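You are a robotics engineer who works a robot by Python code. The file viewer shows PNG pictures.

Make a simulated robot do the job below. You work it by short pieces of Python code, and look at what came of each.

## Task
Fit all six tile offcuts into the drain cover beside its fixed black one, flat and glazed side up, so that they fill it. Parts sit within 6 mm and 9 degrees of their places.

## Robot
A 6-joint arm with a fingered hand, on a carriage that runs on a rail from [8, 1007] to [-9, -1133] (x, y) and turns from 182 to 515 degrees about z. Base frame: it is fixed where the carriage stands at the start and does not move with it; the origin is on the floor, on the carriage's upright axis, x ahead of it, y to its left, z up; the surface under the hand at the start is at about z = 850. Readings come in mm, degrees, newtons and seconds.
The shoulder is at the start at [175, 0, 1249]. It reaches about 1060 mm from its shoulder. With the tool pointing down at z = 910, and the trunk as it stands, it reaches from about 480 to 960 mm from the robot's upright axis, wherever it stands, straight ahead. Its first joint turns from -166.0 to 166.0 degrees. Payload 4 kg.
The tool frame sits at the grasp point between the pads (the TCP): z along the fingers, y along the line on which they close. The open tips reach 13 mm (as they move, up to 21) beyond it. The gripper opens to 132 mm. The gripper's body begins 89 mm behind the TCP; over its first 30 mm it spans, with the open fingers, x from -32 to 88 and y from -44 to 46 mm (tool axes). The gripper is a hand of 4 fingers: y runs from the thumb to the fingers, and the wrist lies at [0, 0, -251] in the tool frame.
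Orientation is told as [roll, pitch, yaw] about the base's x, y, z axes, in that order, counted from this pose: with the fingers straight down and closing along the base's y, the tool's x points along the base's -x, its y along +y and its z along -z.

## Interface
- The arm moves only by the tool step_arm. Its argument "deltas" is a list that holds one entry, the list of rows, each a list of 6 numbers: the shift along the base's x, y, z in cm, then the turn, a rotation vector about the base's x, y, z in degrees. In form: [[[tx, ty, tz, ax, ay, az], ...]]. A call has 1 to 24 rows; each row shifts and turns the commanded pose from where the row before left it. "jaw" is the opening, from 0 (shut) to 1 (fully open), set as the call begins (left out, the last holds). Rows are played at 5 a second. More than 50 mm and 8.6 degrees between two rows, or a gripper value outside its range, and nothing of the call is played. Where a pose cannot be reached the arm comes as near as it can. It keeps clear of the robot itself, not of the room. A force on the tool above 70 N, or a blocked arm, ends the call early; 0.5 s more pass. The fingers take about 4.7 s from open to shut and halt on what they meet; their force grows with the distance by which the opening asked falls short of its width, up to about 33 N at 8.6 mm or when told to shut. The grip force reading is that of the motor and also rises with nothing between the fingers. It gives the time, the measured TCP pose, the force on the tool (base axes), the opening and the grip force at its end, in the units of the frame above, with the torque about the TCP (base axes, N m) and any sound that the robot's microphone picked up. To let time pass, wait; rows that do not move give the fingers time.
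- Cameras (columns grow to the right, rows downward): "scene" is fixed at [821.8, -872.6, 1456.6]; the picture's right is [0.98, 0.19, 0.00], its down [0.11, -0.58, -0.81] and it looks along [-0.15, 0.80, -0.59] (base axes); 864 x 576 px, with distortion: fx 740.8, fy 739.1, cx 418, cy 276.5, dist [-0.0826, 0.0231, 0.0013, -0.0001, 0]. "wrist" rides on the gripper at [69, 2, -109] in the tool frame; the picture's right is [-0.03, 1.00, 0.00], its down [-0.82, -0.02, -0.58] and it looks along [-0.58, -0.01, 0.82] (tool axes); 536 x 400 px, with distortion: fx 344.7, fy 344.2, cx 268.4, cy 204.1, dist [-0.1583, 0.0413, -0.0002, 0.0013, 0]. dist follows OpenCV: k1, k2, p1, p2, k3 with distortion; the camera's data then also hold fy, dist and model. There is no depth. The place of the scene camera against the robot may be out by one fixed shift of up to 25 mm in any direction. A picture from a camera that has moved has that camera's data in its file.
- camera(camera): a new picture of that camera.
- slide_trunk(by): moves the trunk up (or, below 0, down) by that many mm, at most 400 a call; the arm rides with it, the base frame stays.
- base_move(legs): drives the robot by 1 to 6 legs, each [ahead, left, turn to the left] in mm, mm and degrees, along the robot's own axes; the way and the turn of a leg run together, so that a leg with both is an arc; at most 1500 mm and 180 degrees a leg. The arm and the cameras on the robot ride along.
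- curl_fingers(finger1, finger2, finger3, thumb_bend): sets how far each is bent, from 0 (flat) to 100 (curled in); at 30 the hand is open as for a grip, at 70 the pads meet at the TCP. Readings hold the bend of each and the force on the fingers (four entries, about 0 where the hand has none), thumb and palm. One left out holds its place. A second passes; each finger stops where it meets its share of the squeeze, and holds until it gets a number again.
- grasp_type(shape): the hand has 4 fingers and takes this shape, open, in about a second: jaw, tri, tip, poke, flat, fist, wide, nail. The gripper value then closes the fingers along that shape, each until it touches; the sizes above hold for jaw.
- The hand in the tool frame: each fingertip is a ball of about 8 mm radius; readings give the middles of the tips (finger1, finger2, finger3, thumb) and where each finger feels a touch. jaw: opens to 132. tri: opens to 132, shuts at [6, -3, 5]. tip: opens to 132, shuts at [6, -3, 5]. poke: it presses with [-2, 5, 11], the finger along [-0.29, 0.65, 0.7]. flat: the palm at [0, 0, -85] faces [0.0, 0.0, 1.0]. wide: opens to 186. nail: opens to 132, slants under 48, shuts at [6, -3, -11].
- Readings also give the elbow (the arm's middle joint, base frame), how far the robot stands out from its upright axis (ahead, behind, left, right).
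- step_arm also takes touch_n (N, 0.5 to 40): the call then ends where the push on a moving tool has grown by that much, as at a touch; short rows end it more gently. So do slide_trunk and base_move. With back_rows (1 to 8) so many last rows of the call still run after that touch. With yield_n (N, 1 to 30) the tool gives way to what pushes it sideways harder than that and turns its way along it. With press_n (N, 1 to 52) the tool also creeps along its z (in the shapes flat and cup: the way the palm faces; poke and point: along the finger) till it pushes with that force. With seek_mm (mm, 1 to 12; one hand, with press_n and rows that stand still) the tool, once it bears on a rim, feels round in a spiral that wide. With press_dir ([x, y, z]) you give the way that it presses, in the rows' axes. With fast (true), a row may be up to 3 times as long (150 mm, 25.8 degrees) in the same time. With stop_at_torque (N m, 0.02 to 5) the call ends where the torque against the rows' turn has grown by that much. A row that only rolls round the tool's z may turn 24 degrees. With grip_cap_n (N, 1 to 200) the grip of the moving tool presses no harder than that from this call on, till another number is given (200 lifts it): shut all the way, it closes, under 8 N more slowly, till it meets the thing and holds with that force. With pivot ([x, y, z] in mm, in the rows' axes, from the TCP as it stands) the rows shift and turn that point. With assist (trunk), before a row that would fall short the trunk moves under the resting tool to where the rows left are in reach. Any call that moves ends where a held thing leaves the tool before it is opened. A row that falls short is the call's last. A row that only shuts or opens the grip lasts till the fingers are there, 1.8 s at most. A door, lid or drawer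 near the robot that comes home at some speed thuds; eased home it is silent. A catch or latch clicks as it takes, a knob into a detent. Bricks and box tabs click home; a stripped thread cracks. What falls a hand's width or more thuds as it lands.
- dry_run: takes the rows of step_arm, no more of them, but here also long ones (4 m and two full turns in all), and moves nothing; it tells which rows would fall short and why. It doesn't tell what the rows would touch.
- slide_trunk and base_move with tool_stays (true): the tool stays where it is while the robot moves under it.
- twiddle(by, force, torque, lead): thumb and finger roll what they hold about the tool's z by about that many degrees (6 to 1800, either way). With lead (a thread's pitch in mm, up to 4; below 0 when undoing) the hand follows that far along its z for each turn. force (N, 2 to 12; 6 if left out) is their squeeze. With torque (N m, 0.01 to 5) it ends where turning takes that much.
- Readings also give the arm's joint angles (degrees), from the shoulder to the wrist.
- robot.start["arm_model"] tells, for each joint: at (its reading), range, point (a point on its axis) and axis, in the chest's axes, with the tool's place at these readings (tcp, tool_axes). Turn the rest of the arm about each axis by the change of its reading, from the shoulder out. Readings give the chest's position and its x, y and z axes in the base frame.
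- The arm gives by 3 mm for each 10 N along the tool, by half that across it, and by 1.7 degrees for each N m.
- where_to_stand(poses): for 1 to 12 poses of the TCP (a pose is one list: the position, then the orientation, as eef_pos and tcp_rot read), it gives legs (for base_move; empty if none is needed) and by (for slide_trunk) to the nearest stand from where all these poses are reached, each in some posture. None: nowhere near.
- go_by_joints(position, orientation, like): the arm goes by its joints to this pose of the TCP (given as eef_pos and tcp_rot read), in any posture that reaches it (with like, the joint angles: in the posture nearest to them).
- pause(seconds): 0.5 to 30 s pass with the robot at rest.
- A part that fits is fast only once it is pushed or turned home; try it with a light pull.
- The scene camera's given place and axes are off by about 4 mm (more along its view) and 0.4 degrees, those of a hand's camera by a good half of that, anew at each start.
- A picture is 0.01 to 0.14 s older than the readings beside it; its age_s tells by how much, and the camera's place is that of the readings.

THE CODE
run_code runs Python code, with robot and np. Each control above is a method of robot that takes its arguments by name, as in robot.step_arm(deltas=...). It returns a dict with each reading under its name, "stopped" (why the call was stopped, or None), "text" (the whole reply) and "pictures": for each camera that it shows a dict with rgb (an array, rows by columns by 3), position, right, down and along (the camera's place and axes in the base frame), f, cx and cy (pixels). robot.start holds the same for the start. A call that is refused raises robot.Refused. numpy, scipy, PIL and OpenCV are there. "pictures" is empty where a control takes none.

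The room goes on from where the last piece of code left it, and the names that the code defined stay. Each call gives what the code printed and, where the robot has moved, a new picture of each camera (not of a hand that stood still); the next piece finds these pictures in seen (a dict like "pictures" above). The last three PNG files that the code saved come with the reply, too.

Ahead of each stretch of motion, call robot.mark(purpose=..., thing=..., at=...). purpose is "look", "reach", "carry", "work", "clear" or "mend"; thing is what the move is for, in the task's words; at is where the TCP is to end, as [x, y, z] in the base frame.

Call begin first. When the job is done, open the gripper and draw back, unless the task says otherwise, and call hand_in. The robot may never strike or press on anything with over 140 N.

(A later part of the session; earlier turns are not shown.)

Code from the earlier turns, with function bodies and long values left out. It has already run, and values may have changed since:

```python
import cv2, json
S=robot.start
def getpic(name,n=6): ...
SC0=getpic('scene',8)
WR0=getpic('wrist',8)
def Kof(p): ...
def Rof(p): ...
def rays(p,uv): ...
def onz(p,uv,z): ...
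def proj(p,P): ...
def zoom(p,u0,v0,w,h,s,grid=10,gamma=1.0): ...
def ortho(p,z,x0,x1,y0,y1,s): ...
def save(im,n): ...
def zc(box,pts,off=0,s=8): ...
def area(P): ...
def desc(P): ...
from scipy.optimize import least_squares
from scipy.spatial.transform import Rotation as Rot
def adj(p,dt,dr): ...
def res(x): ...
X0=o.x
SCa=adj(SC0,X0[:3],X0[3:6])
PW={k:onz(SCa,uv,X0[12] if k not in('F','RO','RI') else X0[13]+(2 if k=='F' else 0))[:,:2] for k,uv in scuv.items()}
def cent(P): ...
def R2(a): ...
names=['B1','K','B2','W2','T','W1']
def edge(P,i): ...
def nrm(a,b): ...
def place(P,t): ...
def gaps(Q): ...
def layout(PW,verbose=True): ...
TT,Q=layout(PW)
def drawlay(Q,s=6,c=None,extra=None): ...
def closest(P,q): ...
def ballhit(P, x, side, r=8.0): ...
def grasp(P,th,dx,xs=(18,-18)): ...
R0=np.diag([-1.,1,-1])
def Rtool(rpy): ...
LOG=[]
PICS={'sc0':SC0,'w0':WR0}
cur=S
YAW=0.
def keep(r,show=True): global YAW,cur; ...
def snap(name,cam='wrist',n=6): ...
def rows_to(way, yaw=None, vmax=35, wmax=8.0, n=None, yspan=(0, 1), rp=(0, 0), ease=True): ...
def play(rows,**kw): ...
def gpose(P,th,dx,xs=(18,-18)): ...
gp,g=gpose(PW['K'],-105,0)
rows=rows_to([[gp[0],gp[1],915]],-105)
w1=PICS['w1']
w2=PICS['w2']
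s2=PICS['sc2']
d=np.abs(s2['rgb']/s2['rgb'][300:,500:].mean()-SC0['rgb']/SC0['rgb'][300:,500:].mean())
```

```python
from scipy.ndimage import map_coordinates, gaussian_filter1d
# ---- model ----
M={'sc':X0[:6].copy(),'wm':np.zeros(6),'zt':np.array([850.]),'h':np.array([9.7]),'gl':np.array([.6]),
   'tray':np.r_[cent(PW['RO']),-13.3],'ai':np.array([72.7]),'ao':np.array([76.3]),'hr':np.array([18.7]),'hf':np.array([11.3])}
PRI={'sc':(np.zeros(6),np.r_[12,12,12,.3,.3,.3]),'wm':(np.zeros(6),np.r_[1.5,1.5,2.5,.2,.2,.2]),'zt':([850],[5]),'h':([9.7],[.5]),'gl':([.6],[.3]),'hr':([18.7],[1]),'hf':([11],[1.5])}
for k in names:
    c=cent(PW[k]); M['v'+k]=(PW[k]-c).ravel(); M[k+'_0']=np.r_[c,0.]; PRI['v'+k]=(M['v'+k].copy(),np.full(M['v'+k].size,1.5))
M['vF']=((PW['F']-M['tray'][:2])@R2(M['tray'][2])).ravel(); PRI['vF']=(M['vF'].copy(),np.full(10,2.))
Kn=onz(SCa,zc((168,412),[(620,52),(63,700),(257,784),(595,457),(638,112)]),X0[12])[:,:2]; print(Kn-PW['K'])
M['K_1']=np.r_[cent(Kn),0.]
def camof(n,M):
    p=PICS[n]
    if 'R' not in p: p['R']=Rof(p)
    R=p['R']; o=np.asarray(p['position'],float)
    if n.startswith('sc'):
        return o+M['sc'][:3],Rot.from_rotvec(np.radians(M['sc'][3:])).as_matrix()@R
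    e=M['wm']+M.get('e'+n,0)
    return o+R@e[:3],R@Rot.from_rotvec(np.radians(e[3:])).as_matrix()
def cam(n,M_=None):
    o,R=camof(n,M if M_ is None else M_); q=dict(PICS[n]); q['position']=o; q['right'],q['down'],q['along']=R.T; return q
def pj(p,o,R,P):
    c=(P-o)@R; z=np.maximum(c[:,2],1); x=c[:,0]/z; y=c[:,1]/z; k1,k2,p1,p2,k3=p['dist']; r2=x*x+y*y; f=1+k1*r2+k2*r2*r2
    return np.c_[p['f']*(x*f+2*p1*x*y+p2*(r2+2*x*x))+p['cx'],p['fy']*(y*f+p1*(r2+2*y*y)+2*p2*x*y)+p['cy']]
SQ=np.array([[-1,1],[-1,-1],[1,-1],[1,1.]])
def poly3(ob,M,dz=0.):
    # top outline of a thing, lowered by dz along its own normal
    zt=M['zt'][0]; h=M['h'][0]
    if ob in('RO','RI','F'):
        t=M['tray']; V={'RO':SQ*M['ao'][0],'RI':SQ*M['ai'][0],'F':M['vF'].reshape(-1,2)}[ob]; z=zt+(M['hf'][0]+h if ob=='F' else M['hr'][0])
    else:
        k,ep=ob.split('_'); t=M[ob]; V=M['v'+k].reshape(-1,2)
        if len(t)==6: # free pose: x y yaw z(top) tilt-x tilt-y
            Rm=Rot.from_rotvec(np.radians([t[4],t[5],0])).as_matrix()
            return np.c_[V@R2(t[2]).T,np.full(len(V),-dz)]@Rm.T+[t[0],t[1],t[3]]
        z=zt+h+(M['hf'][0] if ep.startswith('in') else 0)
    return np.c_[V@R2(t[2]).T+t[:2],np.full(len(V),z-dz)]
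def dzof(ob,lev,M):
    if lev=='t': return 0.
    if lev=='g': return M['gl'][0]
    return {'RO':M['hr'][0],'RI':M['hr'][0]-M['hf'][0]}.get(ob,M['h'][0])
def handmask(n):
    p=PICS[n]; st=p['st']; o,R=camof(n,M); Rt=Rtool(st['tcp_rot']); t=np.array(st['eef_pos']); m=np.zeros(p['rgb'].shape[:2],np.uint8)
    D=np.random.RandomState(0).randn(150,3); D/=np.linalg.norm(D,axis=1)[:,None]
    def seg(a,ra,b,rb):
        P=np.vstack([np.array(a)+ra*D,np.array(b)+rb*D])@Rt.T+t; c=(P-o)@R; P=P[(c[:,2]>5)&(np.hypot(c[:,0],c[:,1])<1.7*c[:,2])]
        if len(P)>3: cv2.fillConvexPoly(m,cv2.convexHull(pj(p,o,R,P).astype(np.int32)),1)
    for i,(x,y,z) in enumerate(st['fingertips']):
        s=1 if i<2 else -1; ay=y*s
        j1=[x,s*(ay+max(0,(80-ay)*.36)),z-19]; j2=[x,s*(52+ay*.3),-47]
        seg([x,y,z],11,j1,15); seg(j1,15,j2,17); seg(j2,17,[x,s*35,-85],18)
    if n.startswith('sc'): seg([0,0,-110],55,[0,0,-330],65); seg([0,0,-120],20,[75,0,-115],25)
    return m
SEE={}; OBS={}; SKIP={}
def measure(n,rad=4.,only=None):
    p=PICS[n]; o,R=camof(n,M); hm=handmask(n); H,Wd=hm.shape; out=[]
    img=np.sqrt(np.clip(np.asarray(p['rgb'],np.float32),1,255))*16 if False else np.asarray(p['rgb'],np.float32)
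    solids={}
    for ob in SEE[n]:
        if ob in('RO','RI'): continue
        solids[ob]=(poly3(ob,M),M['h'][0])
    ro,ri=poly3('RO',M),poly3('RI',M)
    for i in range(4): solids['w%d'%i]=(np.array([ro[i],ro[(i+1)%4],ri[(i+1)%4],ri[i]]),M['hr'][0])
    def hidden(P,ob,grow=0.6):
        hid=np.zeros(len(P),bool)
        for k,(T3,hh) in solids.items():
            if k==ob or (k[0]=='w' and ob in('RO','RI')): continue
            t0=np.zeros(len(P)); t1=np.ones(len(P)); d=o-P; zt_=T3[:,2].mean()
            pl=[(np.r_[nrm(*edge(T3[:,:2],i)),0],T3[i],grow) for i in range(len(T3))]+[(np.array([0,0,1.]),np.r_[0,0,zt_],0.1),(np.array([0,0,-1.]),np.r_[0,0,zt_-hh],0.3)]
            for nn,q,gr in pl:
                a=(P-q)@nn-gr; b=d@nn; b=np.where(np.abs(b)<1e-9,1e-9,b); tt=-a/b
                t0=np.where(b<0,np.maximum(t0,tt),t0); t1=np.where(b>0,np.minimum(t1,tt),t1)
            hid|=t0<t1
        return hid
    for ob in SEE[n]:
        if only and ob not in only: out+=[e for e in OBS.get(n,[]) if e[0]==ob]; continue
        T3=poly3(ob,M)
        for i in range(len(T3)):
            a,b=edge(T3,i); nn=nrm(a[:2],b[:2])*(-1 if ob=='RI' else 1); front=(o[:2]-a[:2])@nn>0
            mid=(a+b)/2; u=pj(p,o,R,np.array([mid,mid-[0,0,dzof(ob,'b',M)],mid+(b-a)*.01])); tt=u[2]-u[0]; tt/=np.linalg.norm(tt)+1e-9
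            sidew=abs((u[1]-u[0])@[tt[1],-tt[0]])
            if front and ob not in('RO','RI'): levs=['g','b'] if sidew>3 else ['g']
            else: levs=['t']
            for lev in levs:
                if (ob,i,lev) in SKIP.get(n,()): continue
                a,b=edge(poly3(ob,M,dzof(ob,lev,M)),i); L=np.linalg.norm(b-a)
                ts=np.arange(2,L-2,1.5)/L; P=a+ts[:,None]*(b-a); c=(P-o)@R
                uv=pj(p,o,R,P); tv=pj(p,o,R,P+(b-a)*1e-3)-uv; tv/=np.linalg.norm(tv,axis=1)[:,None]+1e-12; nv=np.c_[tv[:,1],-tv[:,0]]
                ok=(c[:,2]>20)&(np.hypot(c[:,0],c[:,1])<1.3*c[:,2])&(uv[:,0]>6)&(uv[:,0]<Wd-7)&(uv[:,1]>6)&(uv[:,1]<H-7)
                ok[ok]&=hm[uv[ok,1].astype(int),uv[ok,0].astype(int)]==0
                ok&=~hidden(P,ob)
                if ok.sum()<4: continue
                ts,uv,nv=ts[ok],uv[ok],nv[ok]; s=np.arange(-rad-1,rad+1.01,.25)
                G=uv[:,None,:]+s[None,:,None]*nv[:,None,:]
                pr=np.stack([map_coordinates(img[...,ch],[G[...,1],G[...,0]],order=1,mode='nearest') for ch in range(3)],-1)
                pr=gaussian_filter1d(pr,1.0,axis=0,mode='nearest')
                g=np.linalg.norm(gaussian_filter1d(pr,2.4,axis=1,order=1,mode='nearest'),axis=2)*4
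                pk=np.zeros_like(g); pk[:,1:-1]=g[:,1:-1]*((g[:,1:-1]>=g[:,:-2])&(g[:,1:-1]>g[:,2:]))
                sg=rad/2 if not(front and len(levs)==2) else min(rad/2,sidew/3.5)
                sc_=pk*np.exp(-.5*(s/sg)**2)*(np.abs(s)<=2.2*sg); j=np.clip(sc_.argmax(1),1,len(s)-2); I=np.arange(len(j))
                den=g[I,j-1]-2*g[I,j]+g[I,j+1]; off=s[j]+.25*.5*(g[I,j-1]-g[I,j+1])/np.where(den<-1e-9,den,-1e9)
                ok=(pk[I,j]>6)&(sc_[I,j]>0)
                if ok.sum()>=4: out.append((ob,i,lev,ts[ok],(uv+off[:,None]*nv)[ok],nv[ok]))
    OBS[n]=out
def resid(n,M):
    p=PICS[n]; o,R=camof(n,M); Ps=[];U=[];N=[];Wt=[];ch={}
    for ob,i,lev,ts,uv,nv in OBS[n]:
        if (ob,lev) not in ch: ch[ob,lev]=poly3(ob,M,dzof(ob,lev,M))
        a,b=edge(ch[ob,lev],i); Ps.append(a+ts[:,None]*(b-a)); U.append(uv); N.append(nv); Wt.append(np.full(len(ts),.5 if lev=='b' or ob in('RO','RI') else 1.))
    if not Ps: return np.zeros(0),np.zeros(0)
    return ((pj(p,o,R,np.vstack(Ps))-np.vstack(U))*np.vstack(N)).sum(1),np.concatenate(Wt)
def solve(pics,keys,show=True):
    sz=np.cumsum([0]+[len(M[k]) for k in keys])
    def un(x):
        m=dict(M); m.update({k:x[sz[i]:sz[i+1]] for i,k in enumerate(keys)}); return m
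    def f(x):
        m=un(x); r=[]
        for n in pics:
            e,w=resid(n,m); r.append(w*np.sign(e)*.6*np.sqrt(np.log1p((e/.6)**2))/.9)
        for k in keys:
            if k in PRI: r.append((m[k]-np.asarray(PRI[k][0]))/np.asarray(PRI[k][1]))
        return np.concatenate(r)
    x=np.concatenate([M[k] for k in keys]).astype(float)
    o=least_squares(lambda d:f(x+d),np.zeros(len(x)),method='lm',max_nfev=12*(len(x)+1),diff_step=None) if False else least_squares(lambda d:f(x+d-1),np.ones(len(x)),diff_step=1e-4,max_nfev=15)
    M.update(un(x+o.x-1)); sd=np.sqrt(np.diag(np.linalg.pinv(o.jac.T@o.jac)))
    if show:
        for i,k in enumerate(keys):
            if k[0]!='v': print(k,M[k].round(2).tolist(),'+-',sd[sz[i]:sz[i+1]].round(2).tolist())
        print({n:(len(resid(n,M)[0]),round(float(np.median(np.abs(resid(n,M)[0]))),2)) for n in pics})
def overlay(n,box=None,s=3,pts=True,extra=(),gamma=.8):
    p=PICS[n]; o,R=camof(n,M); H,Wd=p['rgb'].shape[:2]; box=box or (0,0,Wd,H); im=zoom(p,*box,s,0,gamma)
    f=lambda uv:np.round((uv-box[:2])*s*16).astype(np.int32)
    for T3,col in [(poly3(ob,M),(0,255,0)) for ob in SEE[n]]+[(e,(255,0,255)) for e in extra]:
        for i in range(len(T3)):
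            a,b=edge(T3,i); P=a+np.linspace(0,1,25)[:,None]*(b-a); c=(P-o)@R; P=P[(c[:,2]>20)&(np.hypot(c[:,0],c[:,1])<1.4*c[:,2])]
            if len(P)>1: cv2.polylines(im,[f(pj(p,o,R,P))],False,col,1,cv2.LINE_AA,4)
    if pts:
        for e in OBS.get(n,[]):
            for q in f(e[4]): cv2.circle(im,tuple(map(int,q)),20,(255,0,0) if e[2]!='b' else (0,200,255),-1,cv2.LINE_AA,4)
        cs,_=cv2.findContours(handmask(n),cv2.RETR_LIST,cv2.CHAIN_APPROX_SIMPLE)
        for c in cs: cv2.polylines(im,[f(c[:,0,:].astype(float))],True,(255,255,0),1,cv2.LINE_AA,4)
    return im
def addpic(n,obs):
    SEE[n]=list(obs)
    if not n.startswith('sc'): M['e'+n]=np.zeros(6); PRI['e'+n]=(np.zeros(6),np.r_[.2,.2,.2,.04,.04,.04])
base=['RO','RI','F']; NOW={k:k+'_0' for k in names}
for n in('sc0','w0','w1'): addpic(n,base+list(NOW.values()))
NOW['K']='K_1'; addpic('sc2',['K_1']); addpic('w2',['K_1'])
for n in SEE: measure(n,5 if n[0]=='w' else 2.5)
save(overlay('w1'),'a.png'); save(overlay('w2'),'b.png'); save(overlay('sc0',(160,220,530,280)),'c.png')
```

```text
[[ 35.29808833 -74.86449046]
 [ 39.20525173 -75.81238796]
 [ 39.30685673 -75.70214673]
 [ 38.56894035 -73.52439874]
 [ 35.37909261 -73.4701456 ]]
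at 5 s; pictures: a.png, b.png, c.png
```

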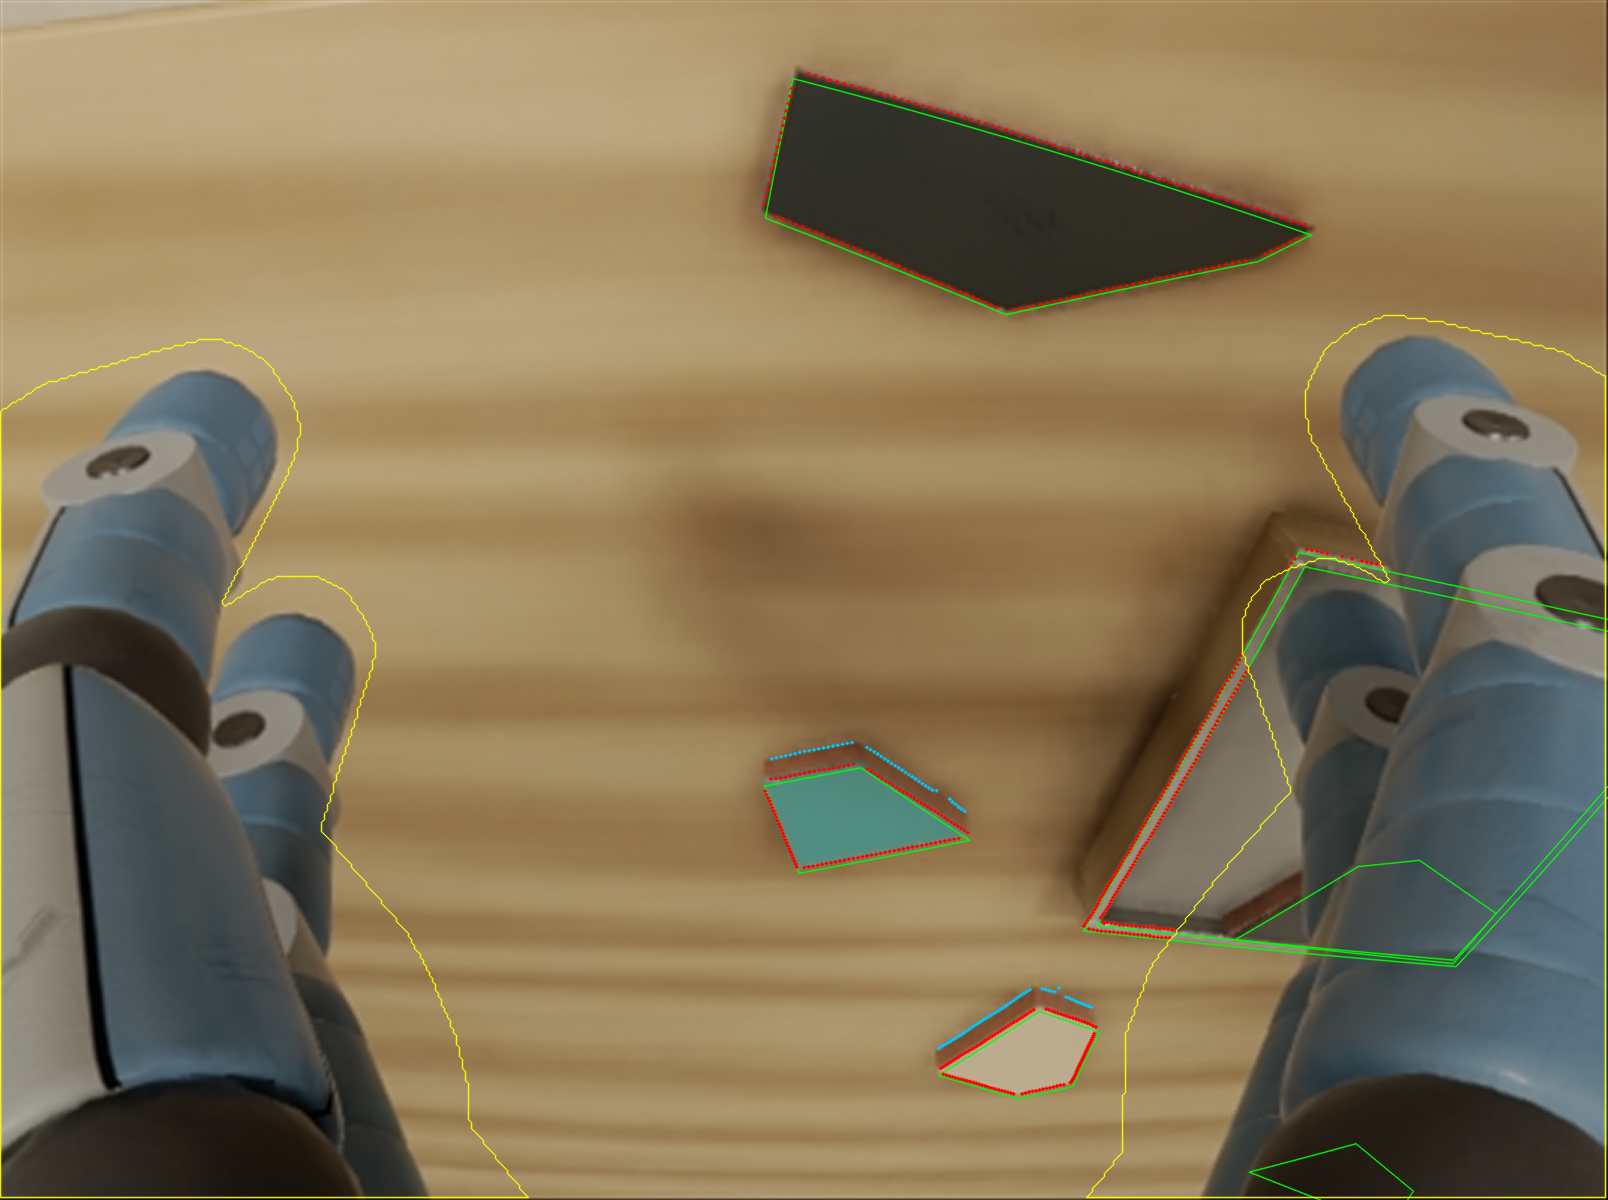

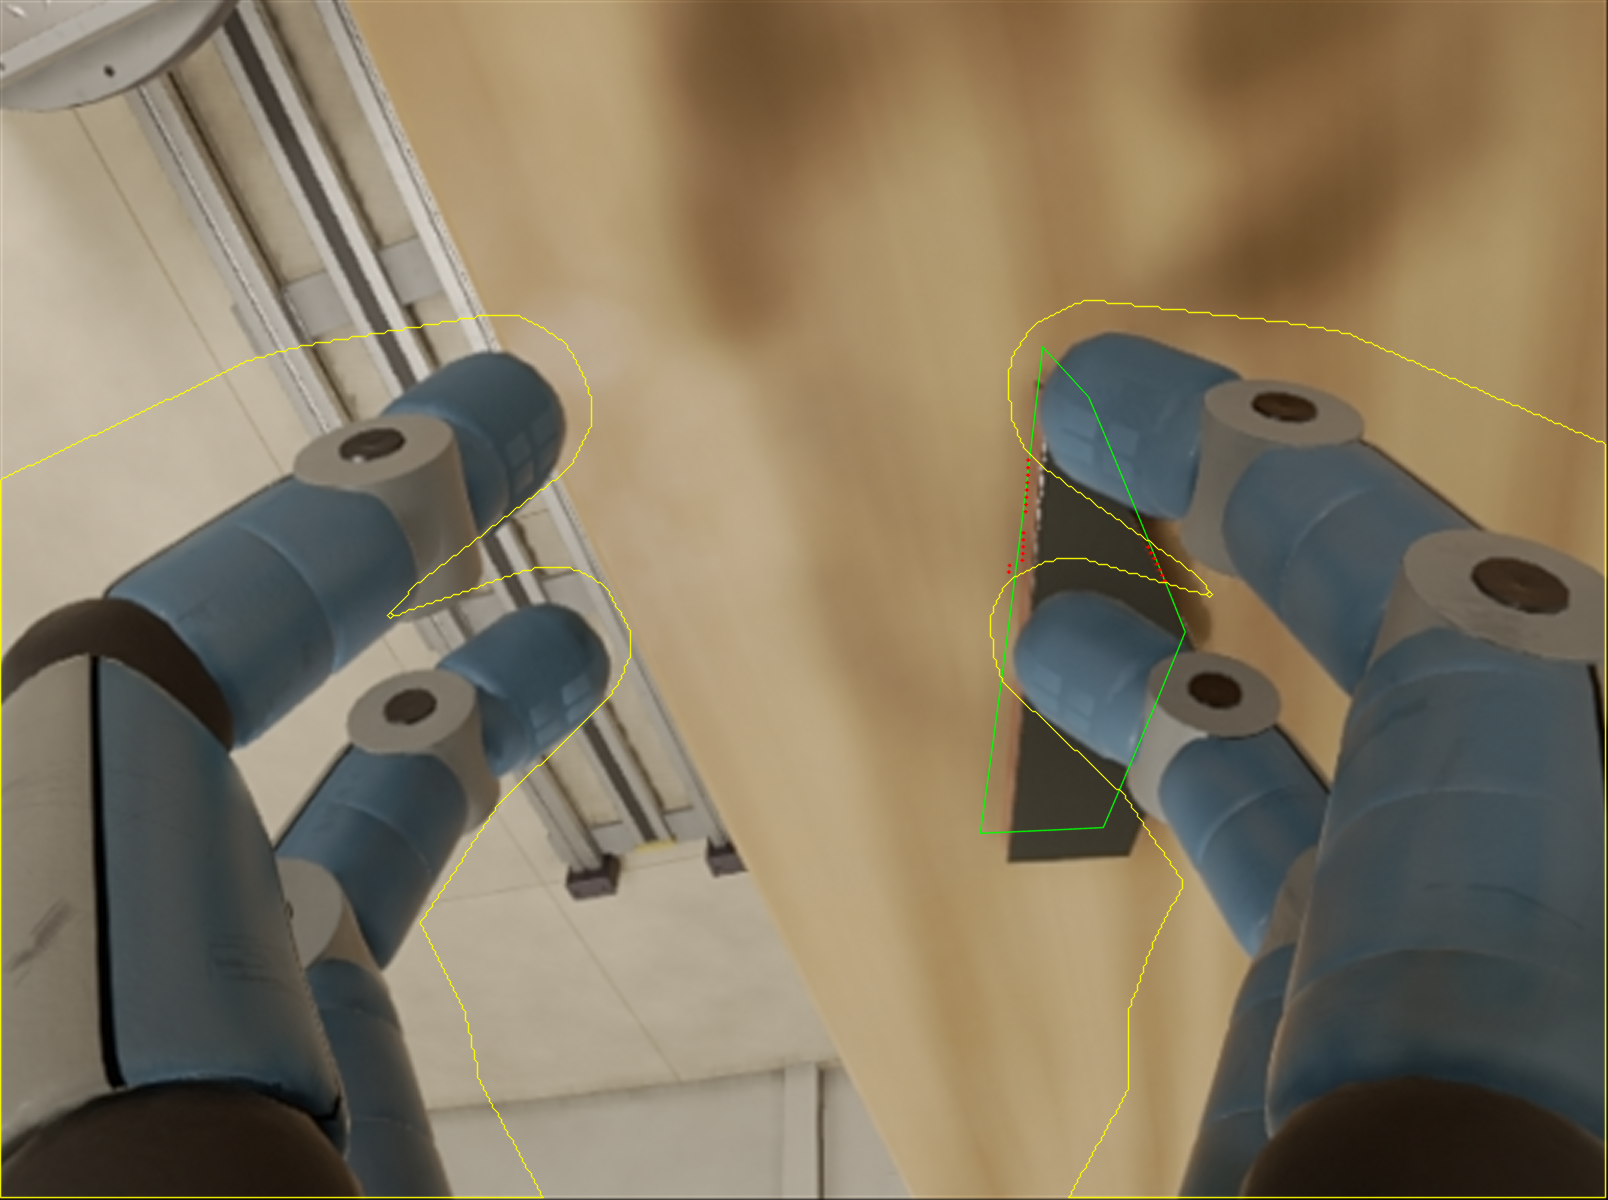

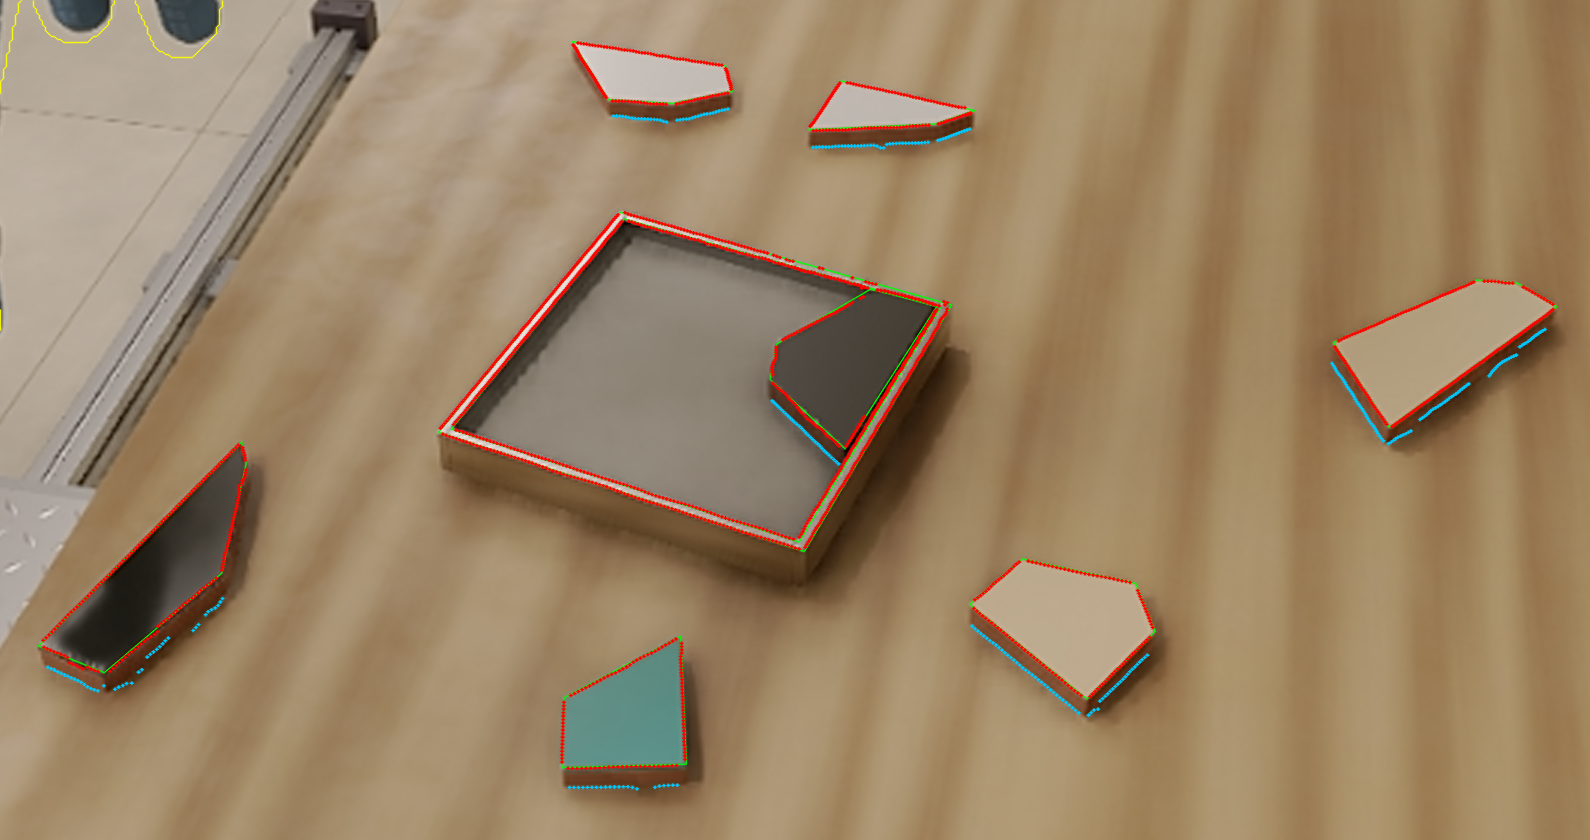

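```python
import time
def allkeys(pics):
    ks=['sc','wm','zt','h','gl','tray','ai','ao','hr','hf','vF']+['v'+k for k in names]
    for n in pics:
        if 'e'+n in M: ks.append('e'+n)
        for ob in SEE[n]:
            if ob in M and ob not in ks and any(e[0]==ob for e in OBS[n]): ks.append(ob)
    return ks
SKIP['sc0']={('F',3,'g'),('F',3,'b')}
M['K_1'][2]=1.9
t=time.time()
pics=['sc0','w0','w1','sc2']
for it in range(2):
    for n in pics: measure(n,(4 if it==0 else 2.5) if n[0]=='w' else 2)
    solve(pics,allkeys(pics),show=it==1)
print(time.time()-t)
s3=snap('sc2b','scene'); w2b=snap('w2b')
print(np.abs(s3['rgb']-s2['rgb']).max(),np.abs(w2b['rgb']-w2['rgb']).max())
measure('w2',4); save(overlay('w2',(300,90,150,220),5),'b.png')
```

```text
sc [-6.94, -10.38, -7.78, 0.01, -0.14, -0.05] +- [2.97, 2.55, 2.81, 0.1, 0.1, 0.18]
wm [0.19, 0.21, -0.21, 0.01, 0.09, -0.02] +- [1.49, 1.47, 2.29, 0.07, 0.15, 0.15]
zt [849.55] +- [2.18]
h [9.75] +- [0.21]
gl [0.44] +- [0.17]
tray [665.52, -233.49, -13.4] +- [2.07, 1.87, 0.2]
ai [72.43] +- [0.27]
ao [76.51] +- [0.28]
hr [19.56] +- [0.3]
hf [12.09] +- [0.68]
B1_0 [957.76, -150.82, 0.02] +- [2.77, 2.62, 0.84]
K_0 [492.46, -370.64, -0.23] +- [1.99, 1.78, 0.76]
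B2_0 [818.79, -331.66, 0.06] +- [2.35, 2.12, 1.25]
W2_0 [706.27, -27.69, -0.08] +- [2.52, 2.51, 1.41]
T_0 [676.26, -402.7, 0.23] +- [2.14, 1.92, 1.42]
W1_0 [594.24, -19.48, -0.17] +- [2.42, 2.42, 1.28]
ew0 [0.07, -0.17, -0.04, 0.06, 0.0, 0.01] +- [0.18, 0.18, 0.19, 0.03, 0.03, 0.03]
ew1 [-0.06, 0.18, 0.04, -0.06, 0.0, -0.01] +- [0.18, 0.18, 0.19, 0.03, 0.04, 0.03]
K_1 [530.68, -445.02, 2.17] +- [2.0, 1.81, 0.78]
{'sc0': (2020, 0.09), 'w0': (940, 0.11), 'w1': (702, 0.1), 'sc2': (222, 0.12)}
6.385168790817261
2.3333282 4.1666718
at 5 s; pictures: b.png
```

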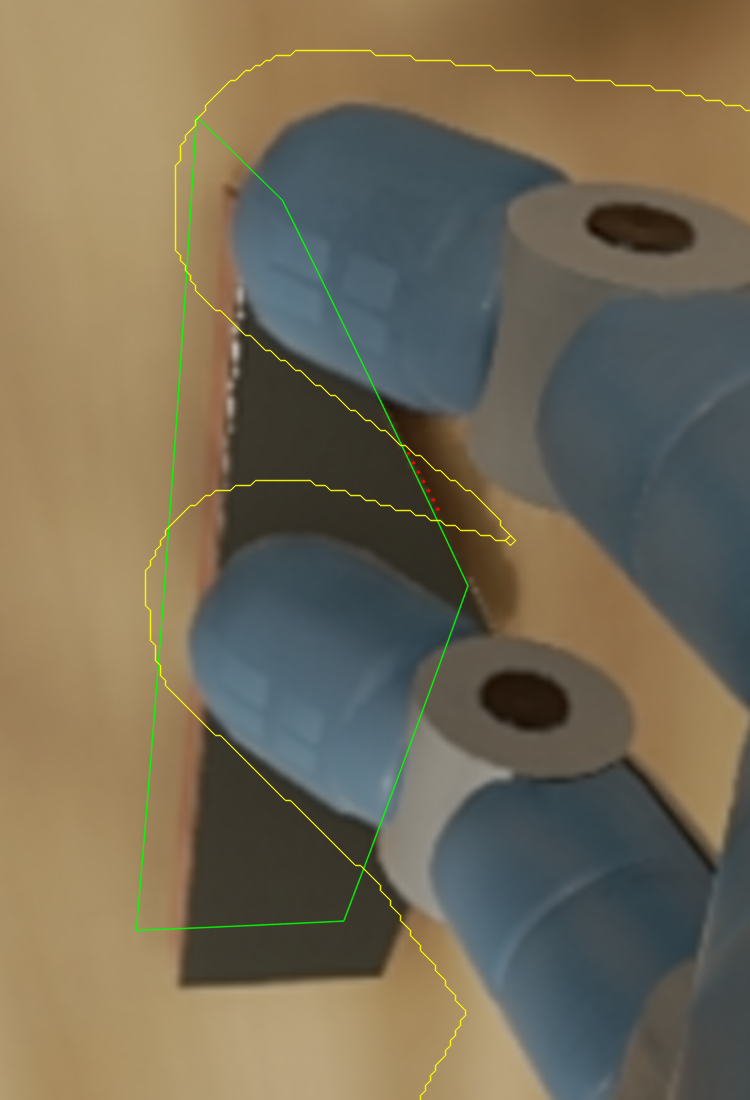

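```python
def tipsW(st,nominal=True):
    T=np.array(st['fingertips'],float)
    if nominal: T[:,0]=[18,-18,-18,18]; T[:,2]=5
    return T@Rtool(st['tcp_rot']).T+np.array(st['eef_pos'])
def tipov(n,box,s):
    p=PICS[n]; o,R=camof(n,M); im=zoom(p,*box,s,0,.8)
    for P in tipsW(p['st']):
        d=(P-o)/np.linalg.norm(P-o); a=np.cross(d,[0,0,1]); a/=np.linalg.norm(a); b=np.cross(d,a); th=np.linspace(0,6.283,40)
        uv=pj(p,o,R,P+8*(np.cos(th)[:,None]*a+np.sin(th)[:,None]*b))
        cv2.polylines(im,[np.round((uv-box[:2])*s*16).astype(np.int32)],True,(0,255,0),1,cv2.LINE_AA,4)
    return im
save(np.hstack([tipov('sc0',(80,190,170,160),5),tipov('sc2',(130,290,150,160),5)]),'a.png')
save(np.vstack([tipov('w1',(0,100,536,170),3),tipov('w2',(0,100,536,170),3)]),'b.png')
w2c=zc((310,100),[(941,107),(903,750),(1066,741)],800,4)
for z in(850,855,859.3,865): print(z,(onz(cam('w2'),w2c,z)[:,:2]-poly3('K_1',M)[:3,:2]).round(1).tolist())
```

```text
850 [[2.8, -12.4], [3.4, -25.0], [5.6, -25.2]]
855 [[2.2, -10.0], [3.7, -19.0], [5.0, -19.0]]
859.3 [[1.7, -8.0], [3.8, -13.9], [4.4, -13.7]]
865 [[1.1, -5.4], [4.1, -7.1], [3.6, -6.6]]
at 5 s; pictures: a.png, b.png
```

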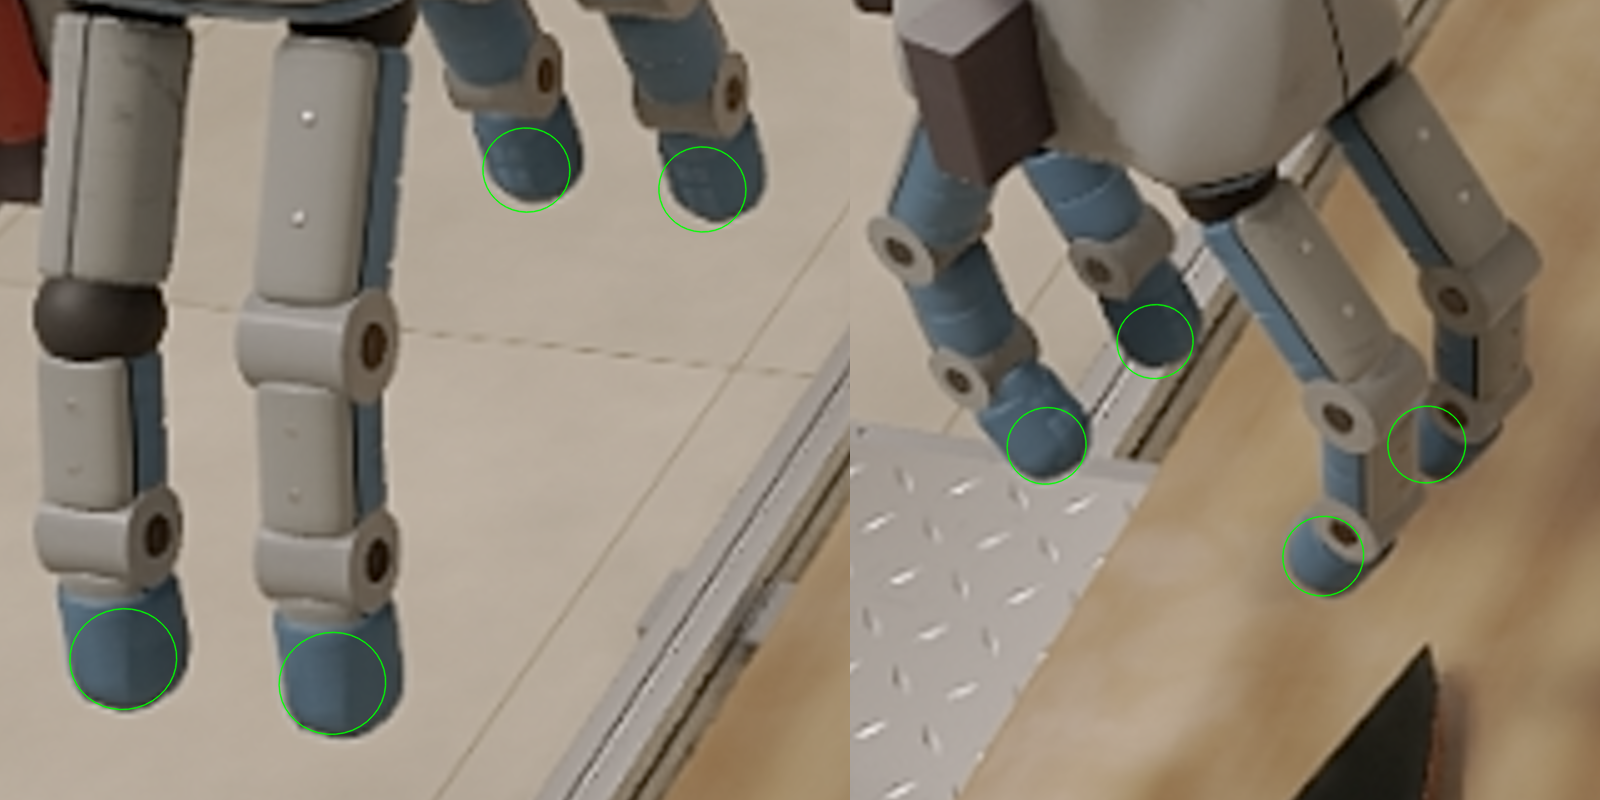

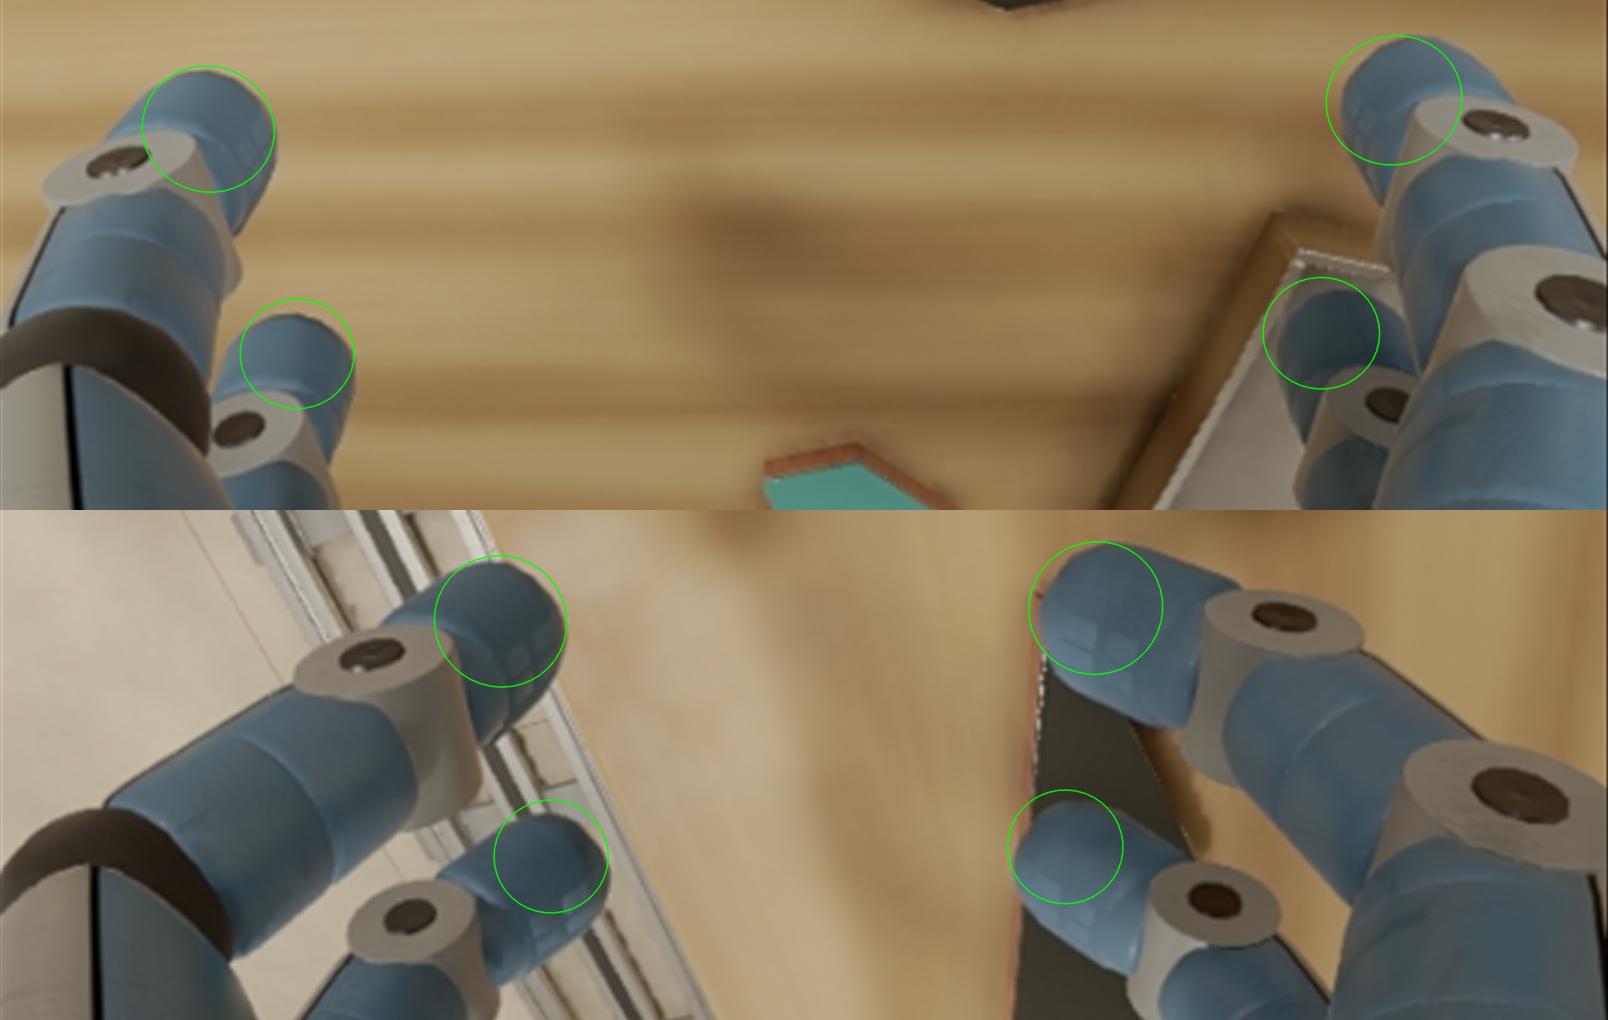

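```python
def cornerobs(ob,d):
    return [(ob,i,'t',np.zeros(40),np.tile(uv,(40,1)),np.tile(np.eye(2),(20,1))) for i,uv in d.items()]
_solve_src_scale=.6
def solve(pics,keys,show=True,rs=.6):
    sz=np.cumsum([0]+[len(M[k]) for k in keys])
    def un(x):
        m=dict(M); m.update({k:x[sz[i]:sz[i+1]] for i,k in enumerate(keys)}); return m
    def f(x):
        m=un(x); r=[]
        for n in pics:
            e,w=resid(n,m); r.append(w*np.sign(e)*rs*np.sqrt(np.log1p((e/rs)**2))/.9)
        for k in keys:
            if k in PRI: r.append((m[k]-np.asarray(PRI[k][0]))/np.asarray(PRI[k][1]))
        return np.concatenate(r)
    x=np.concatenate([M[k] for k in keys]).astype(float)
    o=least_squares(lambda d:f(x+d-100),np.full(len(x),100.),diff_step=1e-6,max_nfev=15)
    M.update(un(x+o.x-100)); sd=np.sqrt(np.diag(np.linalg.pinv(o.jac.T@o.jac)))
    if show:
        for i,k in enumerate(keys):
            if k[0]!='v': print(k,M[k].round(2).tolist(),*(('+-',sd[sz[i]:sz[i+1]].round(2).tolist()) if k[0]!='e' else ()))
        print({n:(len(resid(n,M)[0]),round(float(np.median(np.abs(resid(n,M)[0]))),2)) for n in pics if OBS[n]})
PRI['wm']=(np.zeros(6),np.r_[2,2,3.5,.25,.25,.25])
OBS['w2']=cornerobs('K_1',dict(enumerate(w2c)))
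pics=['sc0','w0','w1','sc2','w2']
solve(pics,allkeys(pics),False,20)
for it in range(2):
    for n in pics: measure(n,2.5 if n[0]=='w' else 2)
    OBS['w2']+=cornerobs('K_1',{0:w2c[0]})
    solve(pics,allkeys(pics),show=it==1)
save(overlay('w2',(300,90,150,220),4),'c.png')
save(np.hstack([tipov('sc0',(80,190,170,160),5),tipov('sc2',(130,290,150,160),5)]),'a.png')
save(np.vstack([tipov('w1',(0,100,536,170),3),tipov('w2',(0,100,536,170),3)]),'b.png')
```

```text
sc [-6.83, -15.32, -11.48, 0.16, 0.1, 0.04] +- [2.36, 2.13, 3.04, 0.1, 0.09, 0.19]
wm [-4.66, -0.48, -1.84, 0.09, -0.12, -0.03] +- [0.7, 1.37, 1.96, 0.07, 0.15, 0.17]
zt [850.79] +- [2.44]
h [9.63] +- [0.21]
gl [0.4] +- [0.17]
tray [662.9, -240.02, -13.41] +- [0.74, 0.74, 0.21]
ai [72.27] +- [0.27]
ao [76.31] +- [0.27]
hr [19.51] +- [0.28]
hf [11.68] +- [0.52]
B1_0 [953.43, -158.44, 0.05] +- [1.82, 1.89, 0.85]
K_0 [490.51, -376.46, -0.35] +- [0.75, 0.79, 0.77]
B2_0 [815.6, -338.29, 0.04] +- [1.23, 1.28, 1.26]
W2_0 [703.03, -34.46, -0.23] +- [1.61, 1.67, 1.41]
T_0 [673.88, -408.8, 0.27] +- [0.96, 1.0, 1.42]
W1_0 [591.2, -25.77, -0.37] +- [1.51, 1.57, 1.28]
ew0 [0.13, -0.12, 0.04, 0.06, 0.02, 0.0]
ew1 [-0.16, 0.17, -0.09, -0.07, -0.0, -0.02]
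K_1 [529.24, -450.42, 3.5] +- [0.78, 0.82, 0.77]
ew2 [-0.02, -0.06, 0.04, 0.02, -0.02, 0.02]
{'sc0': (2017, 0.1), 'w0': (1025, 0.11), 'w1': (785, 0.11), 'sc2': (222, 0.34), 'w2': (187, 0.51)}
at 5 s; pictures: c.png, a.png, b.png
```

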